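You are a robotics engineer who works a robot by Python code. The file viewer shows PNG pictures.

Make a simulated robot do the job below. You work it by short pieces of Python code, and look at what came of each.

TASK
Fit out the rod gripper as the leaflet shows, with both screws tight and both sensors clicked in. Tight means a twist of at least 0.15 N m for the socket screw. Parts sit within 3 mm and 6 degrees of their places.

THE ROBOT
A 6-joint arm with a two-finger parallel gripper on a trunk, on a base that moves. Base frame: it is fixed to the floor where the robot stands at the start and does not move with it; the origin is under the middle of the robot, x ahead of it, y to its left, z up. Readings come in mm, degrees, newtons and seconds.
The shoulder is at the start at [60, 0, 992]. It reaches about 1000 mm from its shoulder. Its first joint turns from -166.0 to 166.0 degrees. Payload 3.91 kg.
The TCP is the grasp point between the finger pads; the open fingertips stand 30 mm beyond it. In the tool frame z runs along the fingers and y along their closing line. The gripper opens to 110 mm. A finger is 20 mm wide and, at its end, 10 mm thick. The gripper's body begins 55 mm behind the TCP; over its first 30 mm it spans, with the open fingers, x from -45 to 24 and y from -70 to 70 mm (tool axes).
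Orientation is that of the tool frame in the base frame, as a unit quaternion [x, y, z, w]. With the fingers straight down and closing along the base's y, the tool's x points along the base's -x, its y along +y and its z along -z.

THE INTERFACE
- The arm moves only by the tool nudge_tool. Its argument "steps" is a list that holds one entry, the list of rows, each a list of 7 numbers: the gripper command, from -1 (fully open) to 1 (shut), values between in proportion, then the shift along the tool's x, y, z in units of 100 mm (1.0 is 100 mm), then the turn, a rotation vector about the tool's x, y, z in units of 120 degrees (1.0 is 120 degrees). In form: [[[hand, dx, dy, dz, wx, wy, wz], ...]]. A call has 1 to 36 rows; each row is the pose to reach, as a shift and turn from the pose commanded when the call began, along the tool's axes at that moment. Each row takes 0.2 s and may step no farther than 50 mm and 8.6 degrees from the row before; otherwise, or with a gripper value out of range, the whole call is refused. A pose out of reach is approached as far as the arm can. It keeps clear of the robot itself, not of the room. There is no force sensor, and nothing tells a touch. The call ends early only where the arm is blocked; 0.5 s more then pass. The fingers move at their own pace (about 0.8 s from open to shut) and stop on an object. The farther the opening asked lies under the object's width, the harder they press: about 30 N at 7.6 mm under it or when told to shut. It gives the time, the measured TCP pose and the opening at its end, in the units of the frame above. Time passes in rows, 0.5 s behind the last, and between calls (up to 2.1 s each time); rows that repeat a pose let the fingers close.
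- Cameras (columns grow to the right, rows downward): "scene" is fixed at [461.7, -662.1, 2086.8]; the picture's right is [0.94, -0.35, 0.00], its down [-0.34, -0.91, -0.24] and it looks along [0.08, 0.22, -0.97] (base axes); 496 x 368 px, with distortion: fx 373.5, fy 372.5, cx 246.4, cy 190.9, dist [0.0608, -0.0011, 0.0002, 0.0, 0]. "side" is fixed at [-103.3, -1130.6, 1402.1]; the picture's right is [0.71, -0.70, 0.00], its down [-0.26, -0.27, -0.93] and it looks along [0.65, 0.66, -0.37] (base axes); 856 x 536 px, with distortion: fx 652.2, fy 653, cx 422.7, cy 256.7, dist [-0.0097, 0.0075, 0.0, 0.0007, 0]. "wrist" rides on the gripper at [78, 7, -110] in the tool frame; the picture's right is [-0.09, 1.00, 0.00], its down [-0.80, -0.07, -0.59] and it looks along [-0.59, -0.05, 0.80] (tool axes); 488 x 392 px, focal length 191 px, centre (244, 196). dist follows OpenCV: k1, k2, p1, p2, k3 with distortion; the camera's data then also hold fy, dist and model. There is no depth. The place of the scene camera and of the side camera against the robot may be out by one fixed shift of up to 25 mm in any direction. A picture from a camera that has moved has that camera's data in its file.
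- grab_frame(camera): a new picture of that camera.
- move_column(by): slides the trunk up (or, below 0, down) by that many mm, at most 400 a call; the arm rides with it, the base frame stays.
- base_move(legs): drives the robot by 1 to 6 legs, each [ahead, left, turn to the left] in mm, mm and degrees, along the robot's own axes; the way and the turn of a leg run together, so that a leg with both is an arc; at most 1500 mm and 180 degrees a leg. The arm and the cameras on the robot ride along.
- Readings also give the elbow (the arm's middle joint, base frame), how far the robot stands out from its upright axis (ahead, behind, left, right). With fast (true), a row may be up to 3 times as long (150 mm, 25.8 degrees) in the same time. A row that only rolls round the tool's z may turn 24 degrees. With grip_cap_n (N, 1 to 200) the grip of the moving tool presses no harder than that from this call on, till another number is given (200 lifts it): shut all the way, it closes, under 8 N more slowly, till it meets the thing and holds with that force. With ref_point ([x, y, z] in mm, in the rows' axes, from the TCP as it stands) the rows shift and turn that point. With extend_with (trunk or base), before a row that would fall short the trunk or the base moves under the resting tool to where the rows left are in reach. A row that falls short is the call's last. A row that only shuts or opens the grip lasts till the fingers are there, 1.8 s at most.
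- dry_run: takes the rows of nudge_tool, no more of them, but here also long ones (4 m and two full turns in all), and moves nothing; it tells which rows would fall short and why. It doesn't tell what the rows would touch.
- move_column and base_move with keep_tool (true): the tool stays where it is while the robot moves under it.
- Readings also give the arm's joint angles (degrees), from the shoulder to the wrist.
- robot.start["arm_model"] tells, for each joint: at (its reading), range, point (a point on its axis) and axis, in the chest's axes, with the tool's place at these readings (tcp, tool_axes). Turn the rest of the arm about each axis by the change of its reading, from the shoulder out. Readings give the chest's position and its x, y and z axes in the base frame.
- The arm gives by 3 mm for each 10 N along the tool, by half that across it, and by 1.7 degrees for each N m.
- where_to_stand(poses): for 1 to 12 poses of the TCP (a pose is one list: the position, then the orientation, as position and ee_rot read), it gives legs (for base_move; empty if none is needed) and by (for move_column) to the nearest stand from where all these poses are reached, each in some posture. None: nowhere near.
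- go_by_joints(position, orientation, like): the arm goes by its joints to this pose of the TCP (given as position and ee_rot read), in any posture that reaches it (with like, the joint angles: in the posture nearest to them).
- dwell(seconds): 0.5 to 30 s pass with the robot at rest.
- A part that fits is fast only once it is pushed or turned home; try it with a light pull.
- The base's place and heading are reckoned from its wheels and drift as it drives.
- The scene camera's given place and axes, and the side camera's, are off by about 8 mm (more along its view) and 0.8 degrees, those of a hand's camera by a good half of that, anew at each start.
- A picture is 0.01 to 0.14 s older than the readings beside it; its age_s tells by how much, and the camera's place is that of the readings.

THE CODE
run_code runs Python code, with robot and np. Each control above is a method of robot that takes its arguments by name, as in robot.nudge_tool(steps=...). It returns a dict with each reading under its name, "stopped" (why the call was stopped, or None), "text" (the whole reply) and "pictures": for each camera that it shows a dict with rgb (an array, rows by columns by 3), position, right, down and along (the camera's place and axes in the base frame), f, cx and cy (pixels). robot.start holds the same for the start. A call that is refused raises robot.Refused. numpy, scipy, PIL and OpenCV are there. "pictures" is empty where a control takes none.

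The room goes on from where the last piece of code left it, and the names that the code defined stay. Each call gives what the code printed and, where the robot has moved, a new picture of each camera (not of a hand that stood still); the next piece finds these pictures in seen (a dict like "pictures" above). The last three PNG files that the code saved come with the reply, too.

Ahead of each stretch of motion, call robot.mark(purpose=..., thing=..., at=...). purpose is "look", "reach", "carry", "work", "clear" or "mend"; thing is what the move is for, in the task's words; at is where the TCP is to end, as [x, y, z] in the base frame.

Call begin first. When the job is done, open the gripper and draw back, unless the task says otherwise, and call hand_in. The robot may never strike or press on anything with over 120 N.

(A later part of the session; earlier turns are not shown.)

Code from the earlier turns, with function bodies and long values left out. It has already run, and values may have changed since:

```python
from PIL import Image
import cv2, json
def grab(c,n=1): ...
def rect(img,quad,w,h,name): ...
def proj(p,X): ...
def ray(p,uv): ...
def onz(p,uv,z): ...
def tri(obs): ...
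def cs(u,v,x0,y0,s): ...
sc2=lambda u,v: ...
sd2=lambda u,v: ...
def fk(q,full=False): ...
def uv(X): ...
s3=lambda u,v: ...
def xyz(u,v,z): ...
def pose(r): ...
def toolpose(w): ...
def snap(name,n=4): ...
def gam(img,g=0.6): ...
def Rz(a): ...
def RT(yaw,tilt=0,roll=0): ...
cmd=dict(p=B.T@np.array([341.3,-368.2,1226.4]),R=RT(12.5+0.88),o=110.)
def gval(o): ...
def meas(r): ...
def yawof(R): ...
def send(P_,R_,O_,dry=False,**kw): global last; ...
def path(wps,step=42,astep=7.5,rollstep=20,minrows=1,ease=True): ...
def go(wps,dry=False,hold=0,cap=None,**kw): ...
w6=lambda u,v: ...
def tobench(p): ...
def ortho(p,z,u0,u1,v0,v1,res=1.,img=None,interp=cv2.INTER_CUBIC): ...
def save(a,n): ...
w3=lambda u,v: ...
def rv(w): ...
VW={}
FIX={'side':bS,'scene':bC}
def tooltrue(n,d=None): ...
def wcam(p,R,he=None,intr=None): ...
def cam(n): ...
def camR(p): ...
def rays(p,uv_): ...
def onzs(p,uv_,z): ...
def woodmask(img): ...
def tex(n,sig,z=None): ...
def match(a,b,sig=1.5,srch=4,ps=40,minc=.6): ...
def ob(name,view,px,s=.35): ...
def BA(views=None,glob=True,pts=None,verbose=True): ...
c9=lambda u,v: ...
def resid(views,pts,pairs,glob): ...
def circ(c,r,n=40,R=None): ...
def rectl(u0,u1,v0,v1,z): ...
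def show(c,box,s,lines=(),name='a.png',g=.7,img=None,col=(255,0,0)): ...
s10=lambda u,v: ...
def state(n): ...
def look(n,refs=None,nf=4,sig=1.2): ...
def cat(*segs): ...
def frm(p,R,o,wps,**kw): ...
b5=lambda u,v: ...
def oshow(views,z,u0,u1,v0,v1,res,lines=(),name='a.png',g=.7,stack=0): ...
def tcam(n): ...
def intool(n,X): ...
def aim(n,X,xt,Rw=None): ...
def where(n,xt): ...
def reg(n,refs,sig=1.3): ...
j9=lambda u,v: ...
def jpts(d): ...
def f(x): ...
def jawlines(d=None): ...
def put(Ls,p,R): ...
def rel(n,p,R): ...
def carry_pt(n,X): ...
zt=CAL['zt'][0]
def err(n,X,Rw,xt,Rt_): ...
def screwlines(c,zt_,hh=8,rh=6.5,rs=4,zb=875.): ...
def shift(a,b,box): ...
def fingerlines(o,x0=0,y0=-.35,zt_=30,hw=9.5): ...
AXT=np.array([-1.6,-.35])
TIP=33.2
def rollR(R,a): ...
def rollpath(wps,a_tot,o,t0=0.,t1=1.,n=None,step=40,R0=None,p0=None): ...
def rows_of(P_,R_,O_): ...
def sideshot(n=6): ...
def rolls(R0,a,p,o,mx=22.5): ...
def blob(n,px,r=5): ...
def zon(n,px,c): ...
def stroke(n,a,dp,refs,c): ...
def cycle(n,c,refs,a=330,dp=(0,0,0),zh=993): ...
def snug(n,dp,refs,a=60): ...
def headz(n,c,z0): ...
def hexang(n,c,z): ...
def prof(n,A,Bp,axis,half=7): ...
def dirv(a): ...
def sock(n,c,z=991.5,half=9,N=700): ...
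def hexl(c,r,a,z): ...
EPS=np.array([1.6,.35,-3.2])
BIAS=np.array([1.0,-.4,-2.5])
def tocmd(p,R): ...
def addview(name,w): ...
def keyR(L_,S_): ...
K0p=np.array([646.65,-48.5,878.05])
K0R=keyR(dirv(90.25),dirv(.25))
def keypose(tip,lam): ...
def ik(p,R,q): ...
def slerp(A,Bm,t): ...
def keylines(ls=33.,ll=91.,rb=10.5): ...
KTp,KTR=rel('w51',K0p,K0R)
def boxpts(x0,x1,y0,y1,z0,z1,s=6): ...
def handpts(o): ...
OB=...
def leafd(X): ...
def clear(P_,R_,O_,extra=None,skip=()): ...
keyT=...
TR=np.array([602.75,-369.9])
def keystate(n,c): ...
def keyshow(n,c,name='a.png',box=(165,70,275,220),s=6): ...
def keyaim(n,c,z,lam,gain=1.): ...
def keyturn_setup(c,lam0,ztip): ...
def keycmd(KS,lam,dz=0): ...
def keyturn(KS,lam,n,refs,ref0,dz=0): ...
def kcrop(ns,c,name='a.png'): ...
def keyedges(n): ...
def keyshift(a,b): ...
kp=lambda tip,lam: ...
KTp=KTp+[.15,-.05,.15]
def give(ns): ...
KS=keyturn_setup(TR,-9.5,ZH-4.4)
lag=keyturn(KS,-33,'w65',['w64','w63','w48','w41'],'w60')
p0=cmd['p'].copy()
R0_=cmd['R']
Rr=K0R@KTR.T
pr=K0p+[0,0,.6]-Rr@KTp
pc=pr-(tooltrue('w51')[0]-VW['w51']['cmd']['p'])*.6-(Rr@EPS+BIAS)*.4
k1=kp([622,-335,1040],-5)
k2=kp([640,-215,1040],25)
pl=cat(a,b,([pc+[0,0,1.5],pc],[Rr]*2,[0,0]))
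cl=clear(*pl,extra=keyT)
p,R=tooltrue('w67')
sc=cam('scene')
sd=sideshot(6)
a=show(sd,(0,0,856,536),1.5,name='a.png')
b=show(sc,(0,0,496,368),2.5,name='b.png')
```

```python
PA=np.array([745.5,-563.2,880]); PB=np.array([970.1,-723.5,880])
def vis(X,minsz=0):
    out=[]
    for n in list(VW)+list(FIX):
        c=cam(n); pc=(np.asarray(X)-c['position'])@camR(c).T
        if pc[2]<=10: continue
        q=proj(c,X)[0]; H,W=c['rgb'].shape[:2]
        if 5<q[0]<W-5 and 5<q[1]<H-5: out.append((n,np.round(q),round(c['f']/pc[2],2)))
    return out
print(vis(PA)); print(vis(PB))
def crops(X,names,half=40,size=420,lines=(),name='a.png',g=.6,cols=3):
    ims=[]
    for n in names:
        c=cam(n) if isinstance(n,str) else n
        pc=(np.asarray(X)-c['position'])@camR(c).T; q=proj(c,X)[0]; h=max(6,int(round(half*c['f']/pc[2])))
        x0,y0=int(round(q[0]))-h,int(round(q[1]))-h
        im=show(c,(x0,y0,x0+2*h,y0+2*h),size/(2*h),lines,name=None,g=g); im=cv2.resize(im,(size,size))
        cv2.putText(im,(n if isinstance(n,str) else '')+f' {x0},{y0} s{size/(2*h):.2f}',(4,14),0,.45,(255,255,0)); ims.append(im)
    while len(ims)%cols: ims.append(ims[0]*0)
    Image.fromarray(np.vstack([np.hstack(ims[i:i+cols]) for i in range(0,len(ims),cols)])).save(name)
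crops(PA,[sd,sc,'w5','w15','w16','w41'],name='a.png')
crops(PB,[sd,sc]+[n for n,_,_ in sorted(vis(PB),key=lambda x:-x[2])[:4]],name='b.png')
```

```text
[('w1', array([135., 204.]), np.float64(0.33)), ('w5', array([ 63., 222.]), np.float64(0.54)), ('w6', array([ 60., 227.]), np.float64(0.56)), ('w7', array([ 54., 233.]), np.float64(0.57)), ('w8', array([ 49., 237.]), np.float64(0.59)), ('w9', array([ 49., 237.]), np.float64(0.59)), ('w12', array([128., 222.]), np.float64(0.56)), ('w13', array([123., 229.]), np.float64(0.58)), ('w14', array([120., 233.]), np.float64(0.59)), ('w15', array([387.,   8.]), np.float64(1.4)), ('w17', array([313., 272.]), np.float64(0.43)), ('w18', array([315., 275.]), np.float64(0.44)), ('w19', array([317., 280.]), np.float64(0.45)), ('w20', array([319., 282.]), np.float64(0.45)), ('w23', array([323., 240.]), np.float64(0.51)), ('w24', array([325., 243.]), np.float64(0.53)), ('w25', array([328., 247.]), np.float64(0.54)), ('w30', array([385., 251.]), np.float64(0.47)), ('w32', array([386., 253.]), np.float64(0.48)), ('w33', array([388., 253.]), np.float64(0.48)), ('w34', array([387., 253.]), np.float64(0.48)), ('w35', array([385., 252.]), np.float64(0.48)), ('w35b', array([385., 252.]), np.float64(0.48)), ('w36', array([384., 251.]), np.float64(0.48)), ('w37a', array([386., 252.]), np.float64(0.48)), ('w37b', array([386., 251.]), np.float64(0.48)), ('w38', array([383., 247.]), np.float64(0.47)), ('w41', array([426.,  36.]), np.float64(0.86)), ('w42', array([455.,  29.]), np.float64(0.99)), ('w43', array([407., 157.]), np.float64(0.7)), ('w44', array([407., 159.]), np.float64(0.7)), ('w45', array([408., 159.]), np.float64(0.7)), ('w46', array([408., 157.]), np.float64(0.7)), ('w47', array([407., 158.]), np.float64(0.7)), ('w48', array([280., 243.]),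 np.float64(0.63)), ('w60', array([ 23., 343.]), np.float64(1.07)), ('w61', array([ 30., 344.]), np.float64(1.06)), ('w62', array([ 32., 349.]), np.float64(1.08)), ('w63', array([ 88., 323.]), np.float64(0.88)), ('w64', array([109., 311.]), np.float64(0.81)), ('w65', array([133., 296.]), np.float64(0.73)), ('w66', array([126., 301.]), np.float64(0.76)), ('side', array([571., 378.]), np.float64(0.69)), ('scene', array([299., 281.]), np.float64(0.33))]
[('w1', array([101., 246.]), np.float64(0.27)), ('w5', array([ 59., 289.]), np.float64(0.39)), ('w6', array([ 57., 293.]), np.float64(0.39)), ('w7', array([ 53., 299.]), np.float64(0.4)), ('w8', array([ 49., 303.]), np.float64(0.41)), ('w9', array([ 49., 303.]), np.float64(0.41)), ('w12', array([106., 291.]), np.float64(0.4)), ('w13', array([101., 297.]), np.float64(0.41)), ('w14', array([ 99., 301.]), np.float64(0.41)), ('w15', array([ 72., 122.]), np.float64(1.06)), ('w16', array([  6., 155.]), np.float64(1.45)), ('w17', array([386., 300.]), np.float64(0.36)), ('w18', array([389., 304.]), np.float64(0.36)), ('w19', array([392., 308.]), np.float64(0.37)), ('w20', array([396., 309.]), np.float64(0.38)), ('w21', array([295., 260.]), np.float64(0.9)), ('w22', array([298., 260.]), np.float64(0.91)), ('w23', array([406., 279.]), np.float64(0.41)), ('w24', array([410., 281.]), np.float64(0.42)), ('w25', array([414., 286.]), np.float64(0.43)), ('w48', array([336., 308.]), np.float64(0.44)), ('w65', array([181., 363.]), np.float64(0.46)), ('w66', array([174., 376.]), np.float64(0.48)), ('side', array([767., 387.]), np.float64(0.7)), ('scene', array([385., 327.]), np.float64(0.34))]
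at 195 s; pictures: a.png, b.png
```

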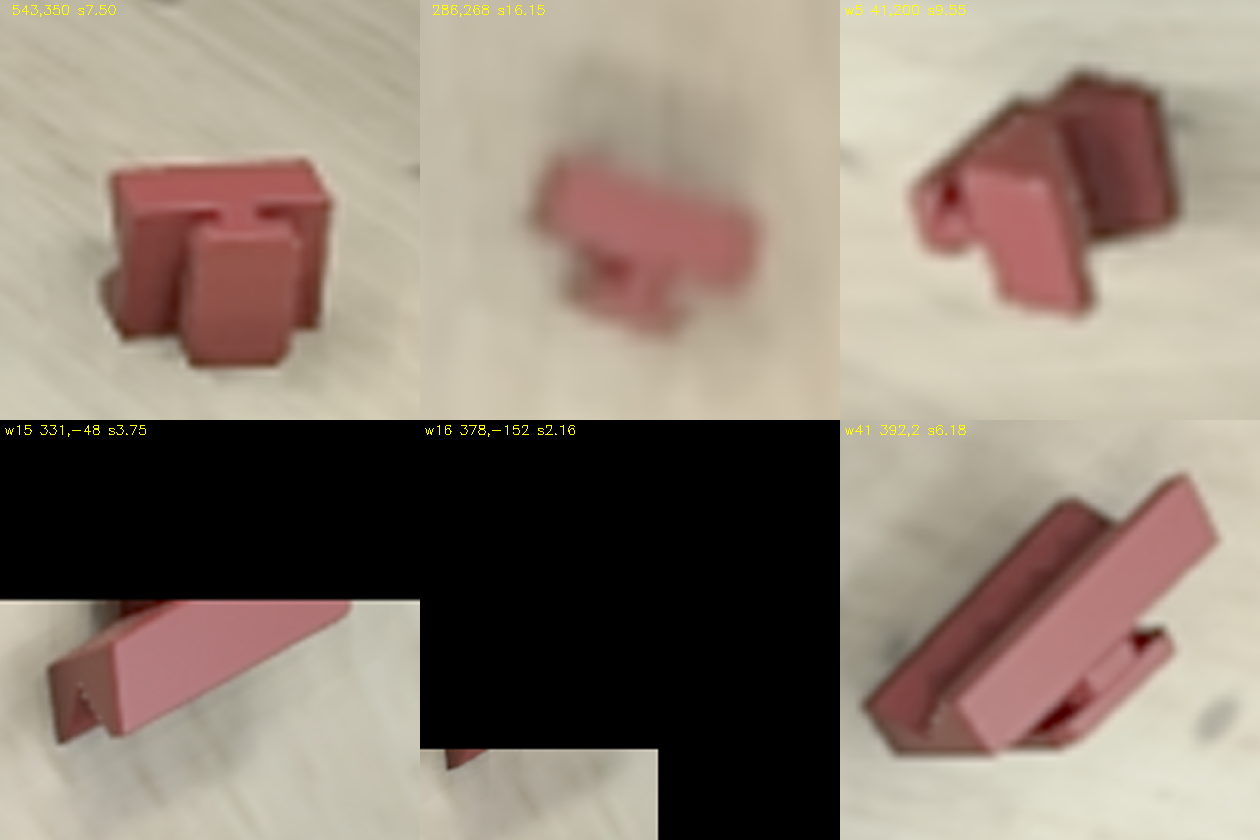

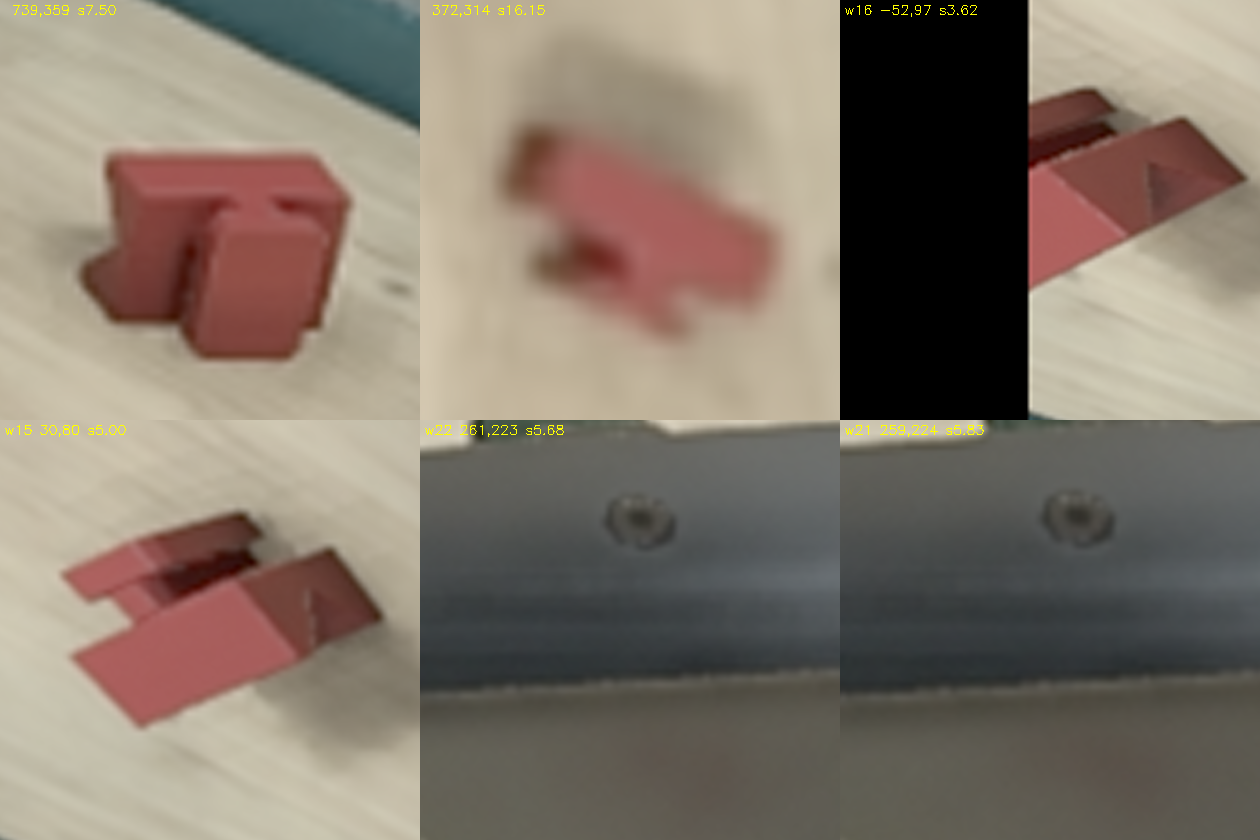

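```python
from scipy.optimize import least_squares
PD=dict(W=40.,T=14.,H=30.,dv=9.,a=3.,n=5.,h=5.,wn=10.,wh=21.,Hk=28.,ch=2.,cz=3.)
def boxv(x0,x1,y0,y1,z0,z1): return np.array([[x,y,z] for x in(x0,x1) for y in(y0,y1) for z in(z0,z1)],float)
def padconv(d):
    W,T,H,dv,a,n,h,wn,wh,Hk,ch,cz=[d[k] for k in 'W T H dv a n h wn wh Hk ch cz'.split()]
    ex=lambda pr:np.array([[x,y,z] for x,z in pr for y in(-W/2,W/2)],float)
    lo=ex([(0,0),(T,0),(T,a),(T-dv,H/2),(0,H/2)]); up=ex([(0,H),(T,H),(T,H-a),(T-dv,H/2),(0,H/2)])
    neck=boxv(-n,0,-wn/2,wn/2,0,Hk)
    head=np.vstack([boxv(-n-h,-n,-wh/2,wh/2,cz,Hk),boxv(-n-h,-n,-wh/2+ch,wh/2-ch,0,cz)])
    return [lo,up,neck,head]
def padlines(d=None):
    d=PD if d is None else d
    W,T,H,dv,a,n,h,wn,wh,Hk,ch,cz=[d[k] for k in 'W T H dv a n h wn wh Hk ch cz'.split()]
    pr=[(0,0),(T,0),(T,a),(T-dv,H/2),(T,H-a),(T,H),(0,H),(0,0)]
    L=[np.array([[x,y,z] for x,z in pr],float) for y in(-W/2,W/2)]
    L+=[np.array([[x,-W/2,z],[x,W/2,z]],float) for x,z in [(0,0),(T,0),(T,H),(0,H)]]
    L+=[np.array([[0,wn/2,Hk],[-n,wn/2,Hk],[-n,wh/2,Hk],[-n-h,wh/2,Hk],[-n-h,-wh/2,Hk],[-n,-wh/2,Hk],[-n,-wn/2,Hk],[0,-wn/2,Hk]])]
    L+=[np.array([[-n-h,wh/2,Hk],[-n-h,wh/2,cz],[-n-h,wh/2-ch,0],[-n-h,-wh/2+ch,0],[-n-h,-wh/2,cz],[-n-h,-wh/2,Hk]])]
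    return L
def sdconv(q,G):
    hh=cv2.convexHull(q.astype(np.float32),returnPoints=False)[:,0]; p=q[hh]; e=np.roll(p,-1,0)-p; ln=np.linalg.norm(e,axis=1); k=ln>1e-6; p=p[k]; e=e[k]/ln[k,None]
    nrm=np.c_[e[:,1],-e[:,0]]
    if ((p.mean(0)-p)*nrm).sum(1).mean()>0: nrm=-nrm
    return (G@nrm.T-(p*nrm).sum(1)).max(1)
from scipy.special import erf
def redmask(im):
    im=im.astype(float); r,g,b=im[...,0],im[...,1],im[...,2]
    return r,g,b
class SV:
    def __init__(s,c,X,half=38,name=''):
        s.c=cam(c) if isinstance(c,str) else c; s.name=name or c
        c=s.c; pc=(np.asarray(X)-c['position'])@camR(c).T; q=proj(c,X)[0]; h=int(half*c['f']/pc[2]*1.25); H,W=c['rgb'].shape[:2]
        x0,x1,y0,y1=max(0,int(q[0])-h),min(W,int(q[0])+h),max(0,int(q[1])-h),min(H,int(q[1])+h)
        im=c['rgb'][y0:y1,x0:x1].astype(float); s.im=im
        gx,gy=np.meshgrid(np.arange(x0,x1),np.arange(y0,y1)); s.G=np.c_[gx.ravel(),gy.ravel()].astype(float); s.sh=gx.shape
        r,g,b=im[...,0],im[...,1],im[...,2]; red=((r-g)/(r+g+8)>.2)
        core=cv2.erode(red.astype(np.uint8),np.ones((3,3),np.uint8)).astype(float); far=1-cv2.dilate(red.astype(np.uint8),np.ones((5,5),np.uint8)).astype(float)
        bl=lambda w,sg:cv2.GaussianBlur(g*w,(0,0),sg)/(cv2.GaussianBlur(w,(0,0),sg)+1e-12)
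        fg=bl(core,1.5); bg=bl(far,2.)
        al=np.clip((bg-g)/(bg-fg+1e-6),0,1); band=(core==0)&(far==0)
        s.al=np.where(core>0,1,np.where(far>0,0,al)).ravel(); s.w=np.where(band,np.clip((bg-fg)/60,0,1)*(bg-fg>15),1).ravel()
def silres(sv,parts,p,R,sh=(0,0),sg=.6):
    d=np.min([sdconv(proj(sv.c,x@R.T+p)+sh,sv.G) for x in parts],0)
    return (.5-.5*erf(d/sg/2**.5)-sv.al)*sv.w
sd0=sd
SVA=[SV(sd0,PA,name='side')]+[SV(n,PA) for n in ['w15','w41','w42','w43','w60','w63','w5','w12']]
SVB=[SV(sd0,PB,name='side')]+[SV(n,PB) for n in ['w15','w16','w12','w25']]
keys=['W','T','H','dv','a','n','h','wn','wh','Hk','ch']
def unp(x):
    d=dict(PD); d.update(zip(keys,x[:len(keys)])); k=len(keys)
    return d,x[k:k+3],x[k+3:k+6],x[k+6:].reshape(-1,2)
def f(x):
    d,a,b,sh=unp(x); parts=padconv(d); r=[]
    for i,sv in enumerate(SVA+SVB):
        t=a if i<len(SVA) else b
        r.append(silres(sv,parts,np.array([t[0],t[1],zt]),Rz(t[2]),sh[i]))
    r.append(sh.ravel()*1.0); r.append((x[:len(keys)]-x0[:len(keys)])*.1)
    return np.concatenate(r)
x0=np.r_[[PD[k] for k in keys],745.5-7*.45,-563.2-7*.89,63,970.1-7*.56,-723.5-7*.83,56,np.zeros(2*len(SVA+SVB))]
s=least_squares(f,x0,diff_step=None,x_scale=1,loss='soft_l1',f_scale=.5,max_nfev=40)
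d,pa,pb,sh=unp(s.x); print({k:round(v,2) for k,v in d.items()},pa,pb); print([(sv.name,np.round(q,1)) for sv,q in zip(SVA+SVB,sh)],s.cost)
PD=d
LA=put(padlines(),[pa[0],pa[1],zt],Rz(pa[2])); LB=put(padlines(),[pb[0],pb[1],zt],Rz(pb[2]))
crops(PA,[sd0,'w15','w41','w42','w60','w5'],lines=[(l,(0,255,0)) for l in LA],name='a.png')
crops(PB,[sd0,'w15','w16'],lines=[(l,(0,255,0)) for l in LB],name='b.png')
```

```text
{'W': np.float64(38.86), 'T': np.float64(14.93), 'H': np.float64(29.0), 'dv': np.float64(9.85), 'a': np.float64(3.88), 'n': np.float64(5.65), 'h': np.float64(5.08), 'wn': np.float64(9.04), 'wh': np.float64(18.97), 'Hk': np.float64(28.18), 'ch': np.float64(1.45), 'cz': 3.0} [ 744.23 -569.65   63.62] [ 968.78 -729.81   56.96]
[('side', array([-0.3,  0.3])), ('w15', array([ 0.9, -1.9])), ('w41', array([-0. ,  1.3])), ('w42', array([-0. ,  1.5])), ('w43', array([-0.5,  0.8])), ('w60', array([-2.1,  0.5])), ('w63', array([-0.7,  0.1])), ('w5', array([-0.8, -0.3])), ('w12', array([-0.7, -0.3])), ('side', array([ 0. , -0.4])), ('w15', array([0.1, 0.7])), ('w16', array([0.3, 0.8])), ('w12', array([-0.5, -0.1])), ('w25', array([1.4, 0. ]))] 466.72584085923035
at 195 s; pictures: a.png, b.png
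```

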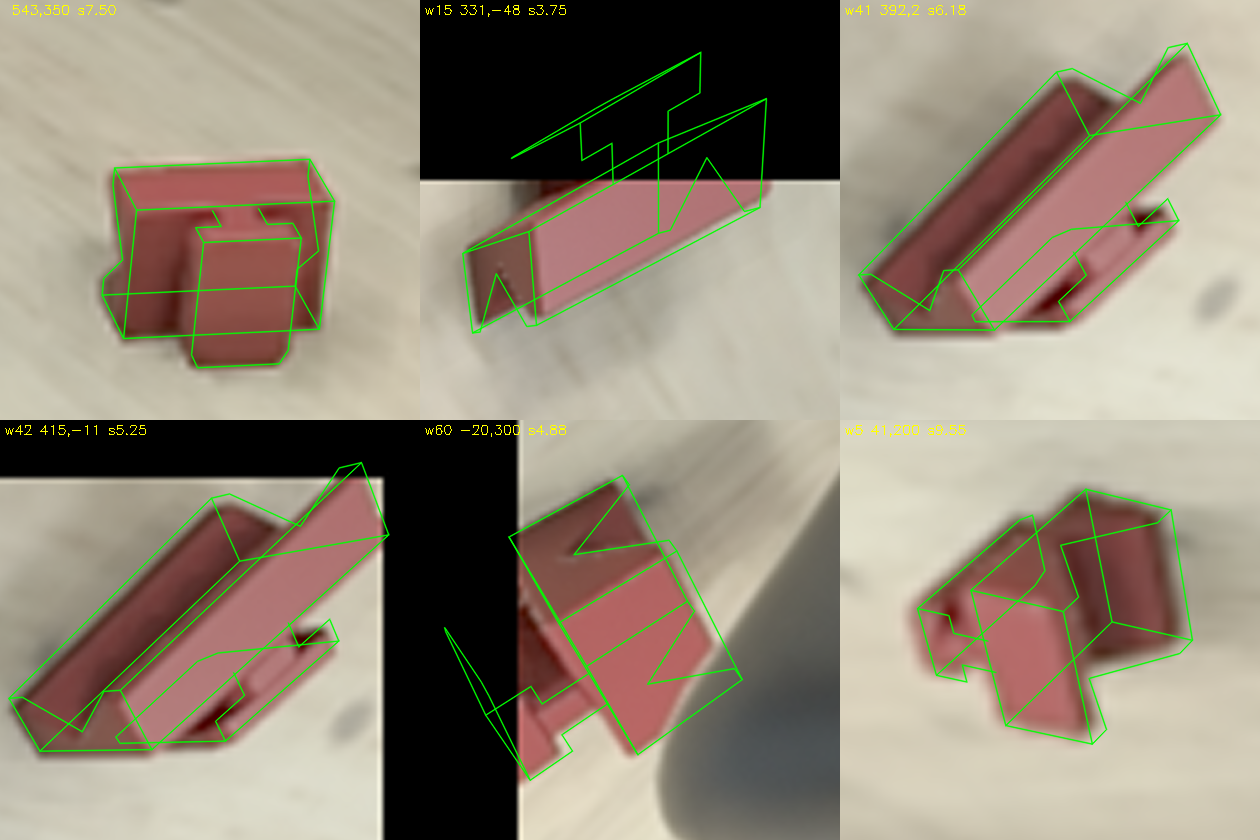

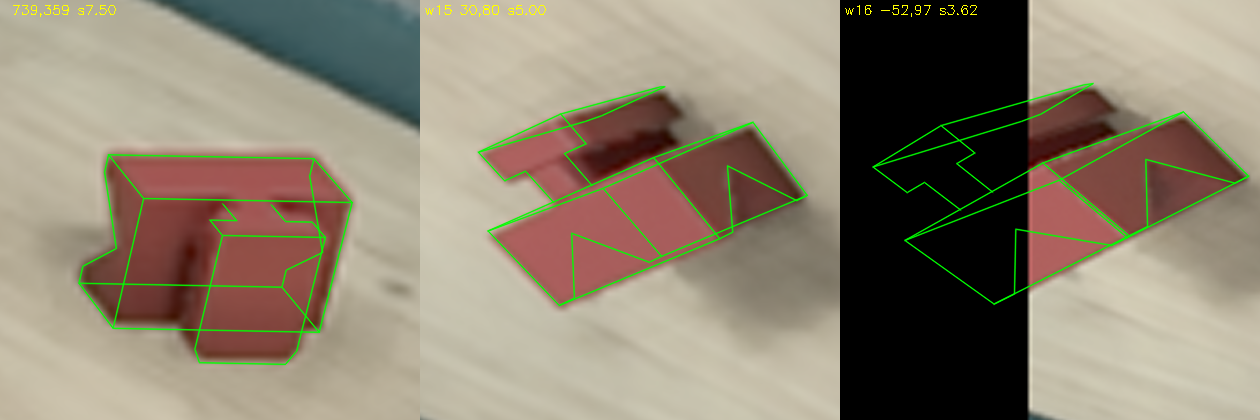

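```python
SL=np.array([602,-245,1005.]); SR=np.array([602.8,-323,1005.])
print(sorted(vis(SL),key=lambda x:-x[2])[:30]); print(sorted(vis(SR),key=lambda x:-x[2])[:30])
crops(SL,[sd0,'w28','w41','w23','w25','w60','w17','w20','w52'],half=30,name='a.png',g=.8)
crops(SR,[sd0,'w28','w41','w23','w25','w43','w52','w54','w58'],half=30,name='b.png',g=.8)
```

```text
[('w23', array([223.,  14.]), np.float64(2.17)), ('w55', array([157.,  70.]), np.float64(2.13)), ('w56', array([155.,  78.]), np.float64(2.13)), ('w57', array([155.,  87.]), np.float64(2.12)), ('w54', array([162.,  56.]), np.float64(2.11)), ('w58', array([154.,  96.]), np.float64(2.1)), ('w59', array([156.,  90.]), np.float64(2.09)), ('w53', array([154.,  60.]), np.float64(2.03)), ('w44', array([64., 45.]), np.float64(1.98)), ('w45', array([63., 44.]), np.float64(1.98)), ('w46', array([62., 45.]), np.float64(1.98)), ('w47', array([64., 41.]), np.float64(1.98)), ('w52', array([142.,  56.]), np.float64(1.98)), ('w43', array([64., 40.]), np.float64(1.97)), ('w14', array([396., 194.]), np.float64(1.55)), ('w8', array([207., 208.]), np.float64(1.5)), ('w9', array([207., 208.]), np.float64(1.5)), ('w13', array([386., 185.]), np.float64(1.45)), ('w7', array([209., 198.]), np.float64(1.41)), ('w42', array([ 68., 157.]), np.float64(1.41)), ('w12', array([379., 174.]), np.float64(1.36)), ('w20', array([243., 223.]), np.float64(1.35)), ('w6', array([212., 187.]), np.float64(1.31)), ('w19', array([242., 217.]), np.float64(1.31)), ('w5', array([209., 180.]), np.float64(1.23)), ('w18', array([241., 208.]), np.float64(1.23)), ('w17', array([238., 205.]), np.float64(1.18)), ('w29', array([291., 201.]), np.float64(1.17)), ('w31', array([285., 208.]), np.float64(1.17)), ('w41', array([ 97., 142.]), np.float64(1.16))]
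[('w25', array([237., 176.]), np.float64(1.6)), ('w14', array([274., 204.]), np.float64(1.51)), ('w24', array([237., 169.]), np.float64(1.51)), ('w45', array([191., 147.]), np.float64(1.48)), ('w46', array([191., 147.]), np.float64(1.48)), ('w43', array([191., 144.]), np.float64(1.47)), ('w44', array([191., 148.]), np.float64(1.47)), ('w47', array([191., 145.]), np.float64(1.47)), ('w8', array([ 95., 216.]), np.float64(1.46)), ('w9', array([ 95., 216.]), np.float64(1.46)), ('w23', array([239., 165.]), np.float64(1.42)), ('w13', array([272., 195.]), np.float64(1.41)), ('w7', array([103., 207.]), np.float64(1.37)), ('w65', array([240.,  60.]), np.float64(1.34)), ('w12', array([273., 183.]), np.float64(1.32)), ('w42', array([180., 174.]), np.float64(1.32)), ('w66', array([242.,  62.]), np.float64(1.31)), ('w64', array([242.,  67.]), np.float64(1.29)), ('w6', array([114., 195.]), np.float64(1.28)), ('w63', array([244.,  73.]), np.float64(1.26)), ('w5', array([116., 187.]), np.float64(1.2)), ('w62', array([245.,  85.]), np.float64(1.2)), ('w60', array([232.,  84.]), np.float64(1.17)), ('w61', array([241.,  88.]), np.float64(1.17)), ('w41', array([188., 157.]), np.float64(1.09)), ('w29', array([362., 225.]), np.float64(1.05)), ('w20', array([250., 280.]), np.float64(1.02)), ('w31', array([348., 239.]), np.float64(1.02)), ('w19', array([249., 274.]), np.float64(0.99)), ('w18', array([248., 265.]), np.float64(0.95))]
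at 195 s; pictures: a.png, b.png
```

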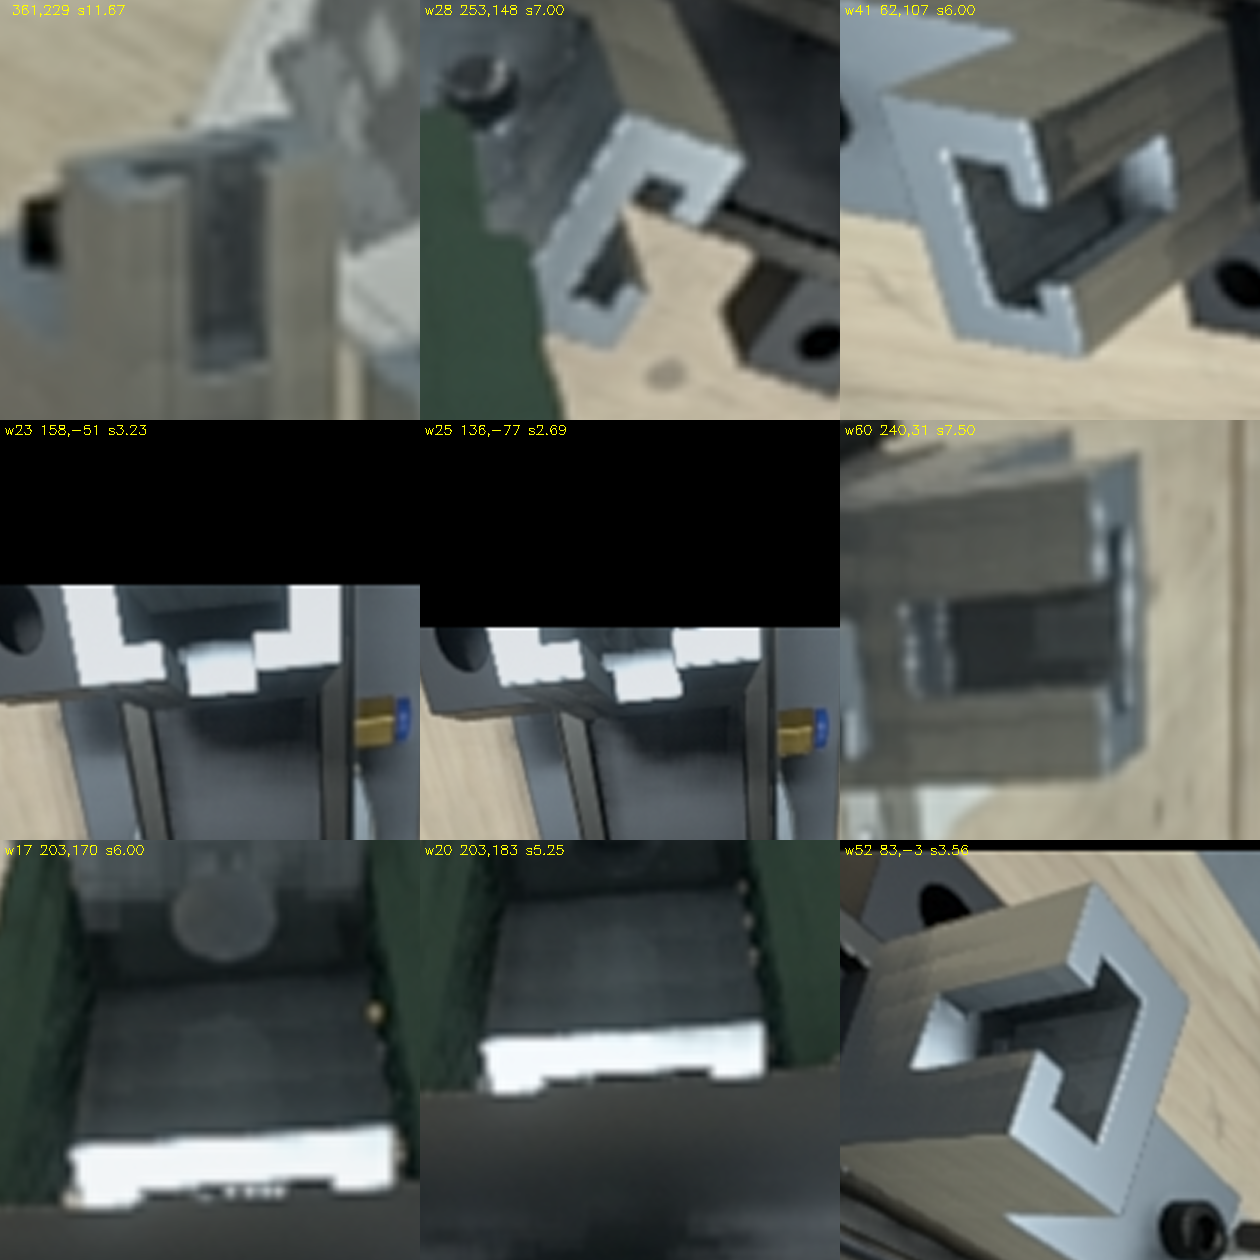

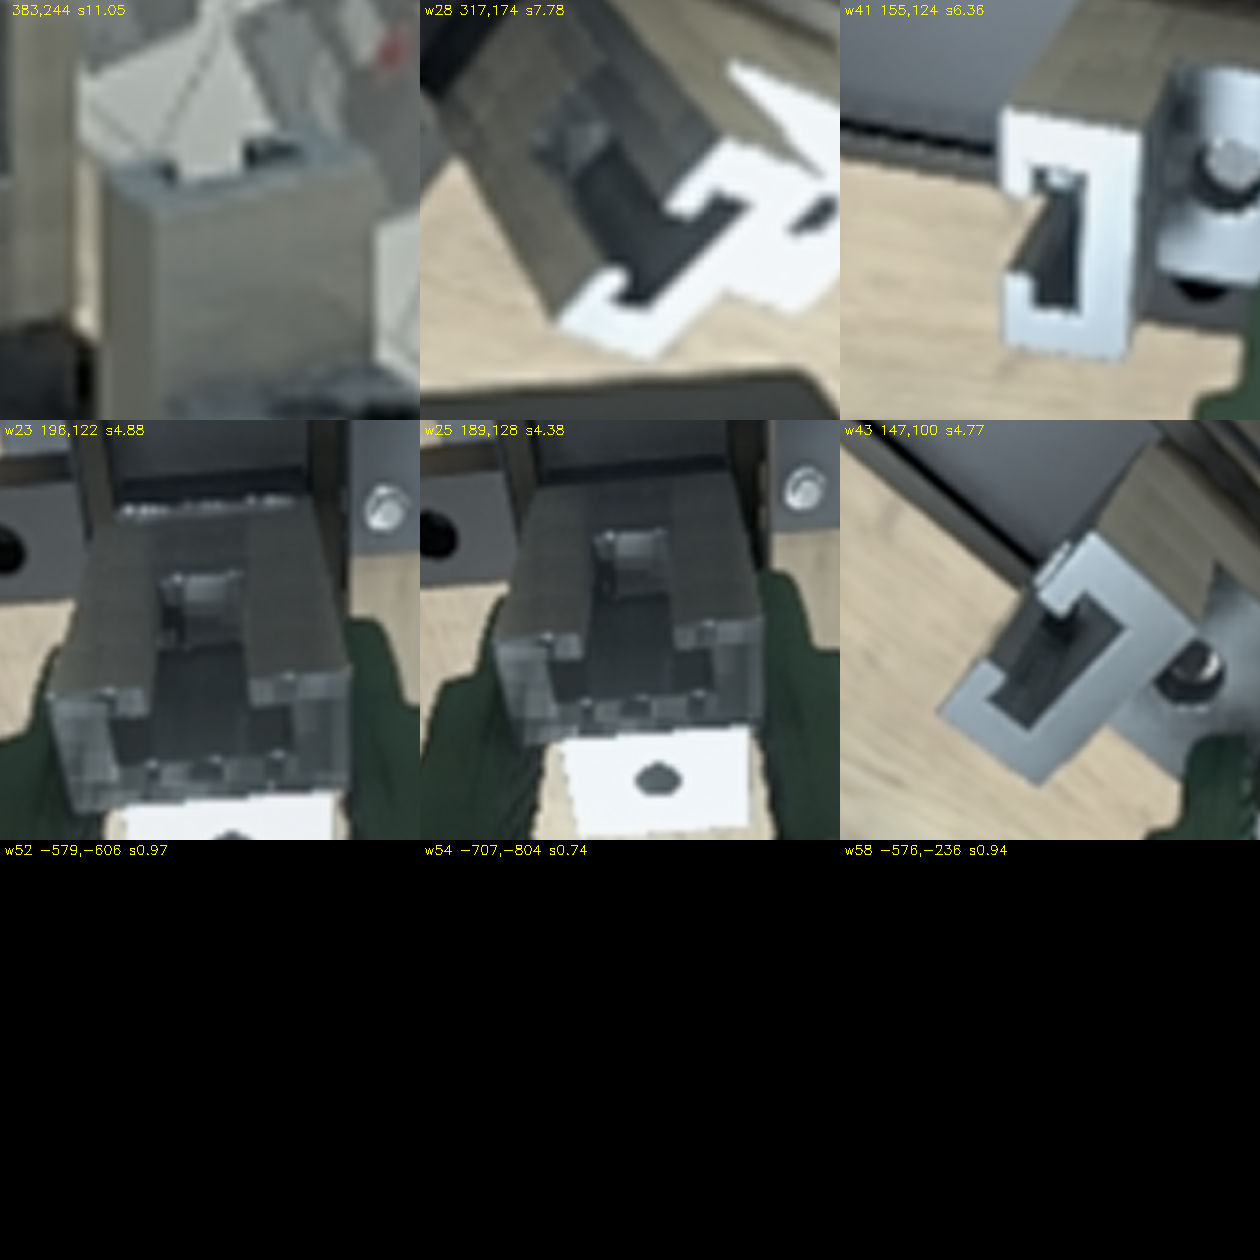

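```python
oshow(['w41','w52','w55','w58'],1014,578,626,-258,-226,.1,name='a.png',g=.9,stack=1)
oshow(['w41','w43','w28','w45'],1014,578,626,-342,-310,.1,name='b.png',g=.9,stack=1)
# slot bottom in side view
for z in (984,986,988): print(z,(proj(sd0,[[596,-250.5,z],[608,-250.5,z]])+.5-[361,229])*11.67)
```

```text
984 [[193.82 379.29]
 [268.41 362.82]]
986 [[193.54 366.24]
 [268.18 349.83]]
988 [[193.25 353.17]
 [267.95 336.82]]
at 195 s; pictures: a.png, b.png
```

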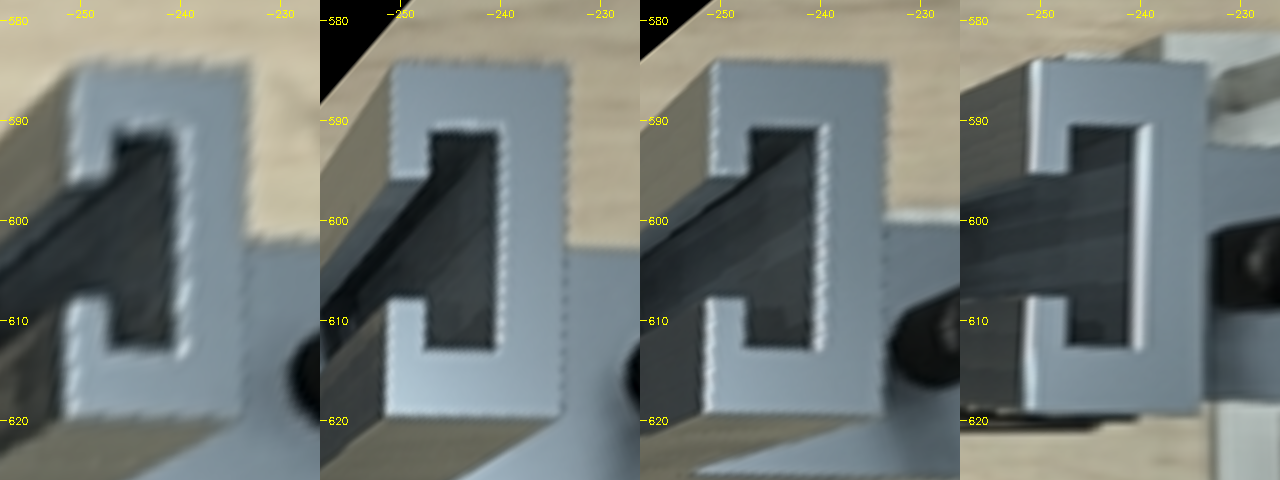

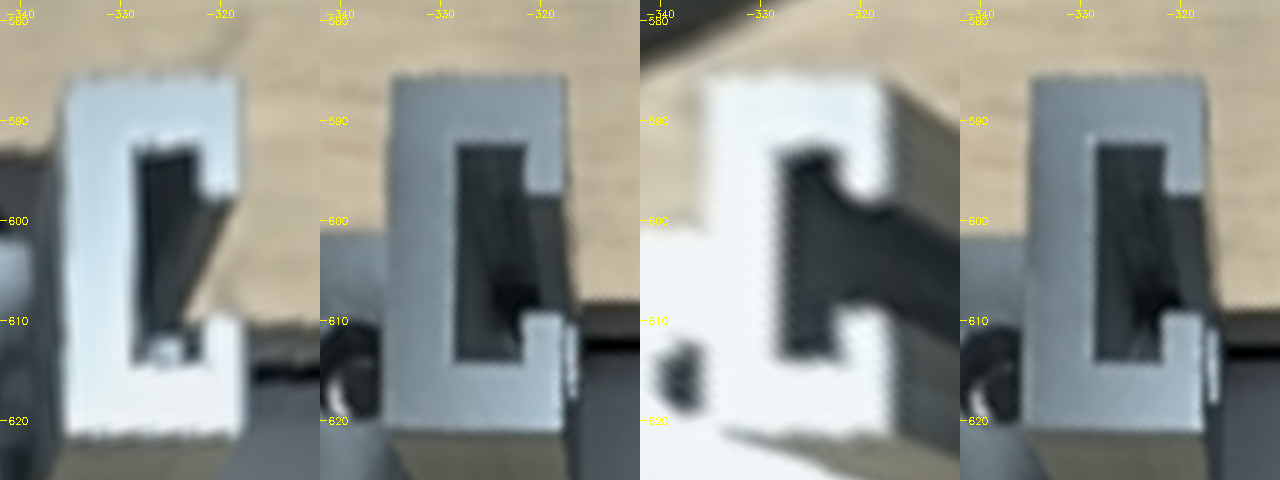

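```python
FT=np.array([AXT[0],AXT[1],TIP])
def padgrasp(t,dx=10,dz=6):
    R=RT(t[2]); X=np.array([t[0],t[1],zt])+Rz(t[2])@[dx,0,dz]; return X-R@FT,R
gA,RgA=padgrasp(pa); cA=tocmd(gA,RgA); print(gA,cA)
OB['padB']=(945,995,-750,-700,857,887)
p0=cmd['p']-[0,0,.7]; Rk=cmd['R']
seg1=cat(([p0,p0],[Rk]*2,[0,16]),frm(p0,Rk,16,[(p0-Rk[:,2]*25+[0,0,3],Rk,16),(p0-Rk[:,2]*42+[0,0,22],Rk,20)],step=26))
p1=seg1[0][-1]; print(p1,len(seg1[0]))
seg2=frm(p1,Rk,20,[(np.array([625,-45,1030.]),Rz(-2)@slerp(Rk,RT(90),.35),28),(np.array([665,-190,1075.]),Rz(-8)@slerp(Rk,RT(90),.8),40),(np.array([715,-400,1050.]),RT(70),56),(cA+[-2,10,75],RgA,60),(cA+[0,0,35],RgA,60),(cA,RgA,60)],step=44)
print(len(seg2[0])); 
for p,c in zip(seg1[0]+seg2[0],clear(*cat(seg1,seg2))): print(np.round(p),c)
r=send(*cat(seg1,seg2),dry=True)
```

```text
[ 747.64 -561.97  896.66] [ 747.67 -560.29  895.96]
[613.18   5.85 957.51] 6
18
[634.   6. 899.] (3.7, 'tips', 'rest2')
[634.   6. 899.] (3.7, 'tips', 'rest2')
[628.   6. 909.] (3.7, 'tips', 'rest2')
[620.   6. 929.] (17.7, 'tips', 'rest2')
[615.   6. 949.] (38.2, 'tips', 'rest2')
[613.   6. 958.] (46.5, 'tips', 'rest2')
[616.  -5. 981.] (65.4, 'fing', 's1')
[ 621.  -30. 1017.] (86.1, 'tips', 's1')
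[ 629.  -59. 1038.] (104.5, 'tips', 's2')
[ 639.  -96. 1055.] (85.5, 'tips', 'jawL')
[ 651. -138. 1068.] (61.1, 'tips', 'jawL')
[ 662. -180. 1075.] (53.6, 'tips', 'upL')
[ 673. -221. 1074.] (34.6, 'tips', 'upL')
[ 683. -262. 1071.] (40.5, 'tips', 'upL')
[ 693. -304. 1066.] (44.6, 'tips', 'upR')
[ 703. -346. 1060.] (49.1, 'tips', 'upR')
[ 712. -386. 1053.] (64.5, 'tips', 'jawR')
[ 721. -427. 1043.] (76.1, 'tips', 'jawR')
[ 730. -471. 1028.] (100.8, 'tips', 'body')
[ 738. -512. 1007.] (117.6, 'tips', 'table')
[ 744. -543.  982.] (92.4, 'tips', 'table')
[ 747. -558.  948.] (57.8, 'tips', 'table')
[ 748. -560.  913.] (23.2, 'tips', 'table')
[ 748. -560.  896.] (6.1, 'tips', 'table')
24 every row is in reach
at 195 s; pictures: scene, wrist, side
```

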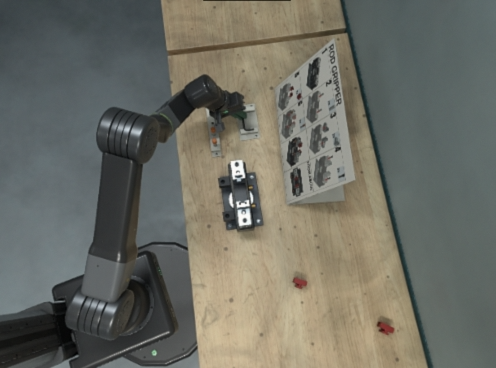

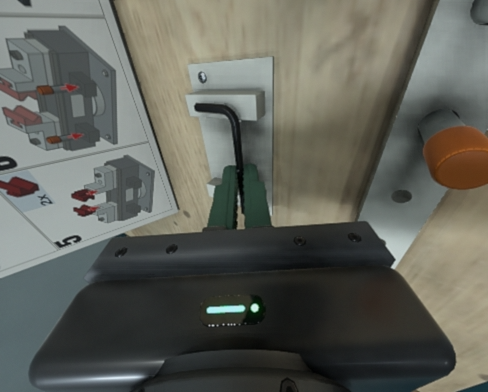

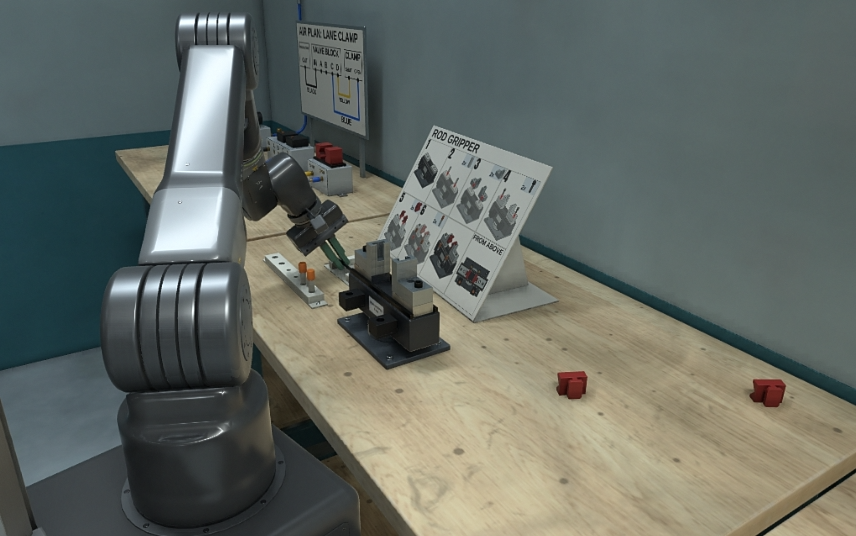

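```python
robot.mark(purpose='clear',thing='hex key',at=xyz(*p1).tolist())
r=send(*seg1)
look('w68',['w50','w51','w67'])
show('w68',(120,40,380,260),4,[(l,(255,0,0)) for l in put(keylines(),K0p,K0R)],name='a.png')
```

```text
n=6 t=197.5 cmd=[613.18   5.85 957.51] meas-cmd=[-0.34 -0.38  0.59] rot=[-0.05  0.01  0.13] open=20.2 q=[-54.5, 59.9, 0.0, 68.4, -39.6, 46.8, 4.2] stop=None
  match w50 (11, array([0.07, 0.09]))
  match w51 (11, array([0.06, 0.08]))
  match w67 (11, array([0.06, 0.09]))
  sd [0.12 0.12 0.22 0.03 0.08 0.03]
w68 true [611.16   2.66 956.8 ] true-cmd [-2.02 -3.19 -0.71] rot-cmd [-0.13  0.03  0.02] d [-1.35 -1.74  0.18 -0.03  0.06 -0.2 ] meas-true [1.68 2.81 1.3 ]
at 198 s; pictures: scene, wrist, side, a.png
```

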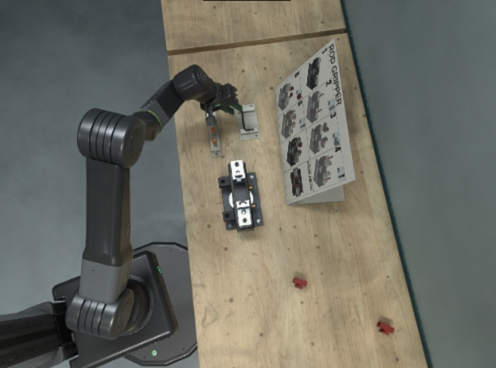

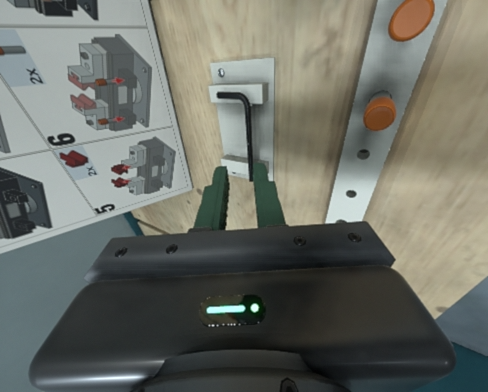

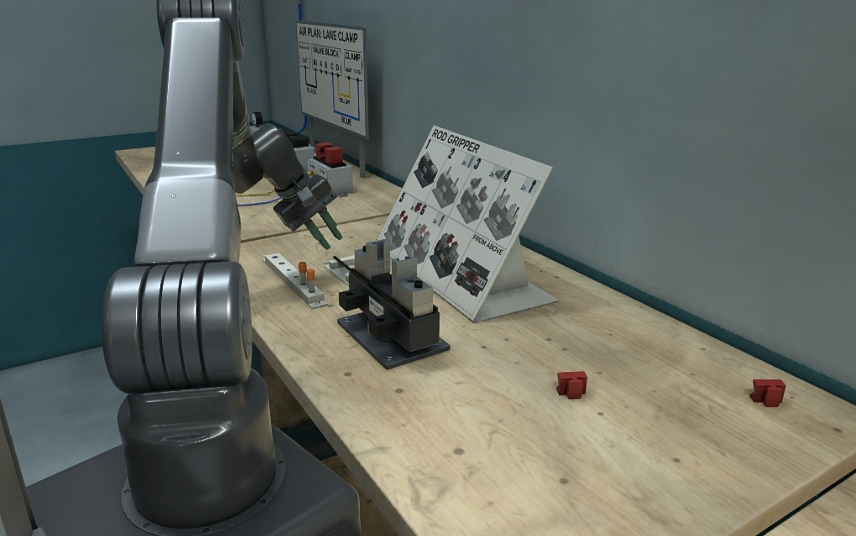

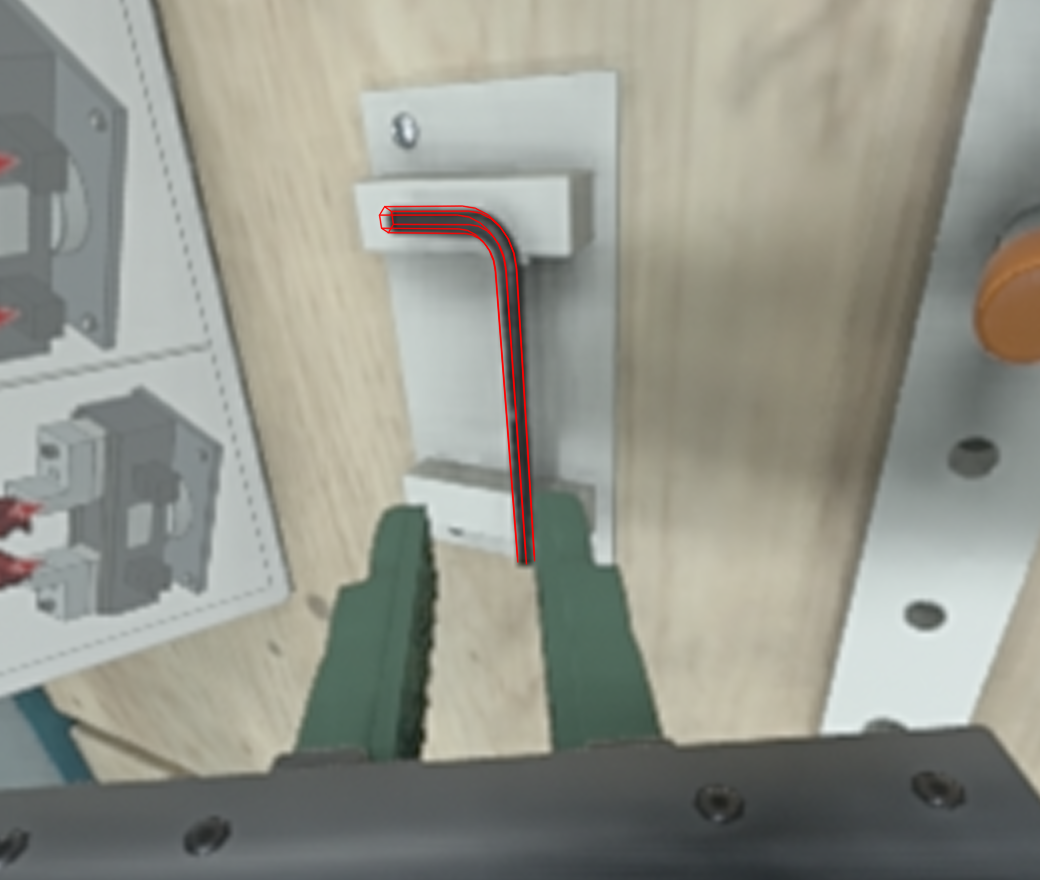

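```python
robot.mark(purpose='reach',thing='first pad',at=xyz(*cA).tolist())
r=send(*seg2)
look('w69',['w41','w42','w48','w60','w15','side','w12'])
LA=put(padlines(),[pa[0],pa[1],zt],Rz(pa[2]))
show('w69',(170,100,320,240),7,[(l,(0,255,0)) for l in LA],name='a.png')
show('w69',(170,100,320,240),7,name='b.png')
```

```text
n=18 t=202.1 cmd=[ 747.67 -560.29  895.96] meas-cmd=[-0.39 -1.38  1.54] rot=[0.09 0.07 0.22] open=58.9 q=[6.9, 52.9, 0.0, 85.8, 0.1, 41.1, -57.4] stop=None
  match w41 (31, array([0.04, 0.14]))
  match w42 (29, array([0.07, 0.11]))
  match w48 (3, array([0.06, 0.06]))
  match w60 (2, array([0.05, 0.14]))
  match w15 (8, array([0.08, 0.19]))
  match side (45, array([0.04, 0.1 ]))
  match w12 (31, array([0.05, 0.1 ]))
  sd [0.02 0.02 0.02 0.02 0.01 0.01]
w69 true [ 746.69 -563.69  897.34] true-cmd [-0.98 -3.4   1.38] rot-cmd [ 0.13 -0.06  0.21] d [-1.49 -0.    1.21  0.11  0.1   0.02] meas-true [0.6  2.01 0.16]
at 202 s; pictures: scene, wrist, side, a.png, b.png
```

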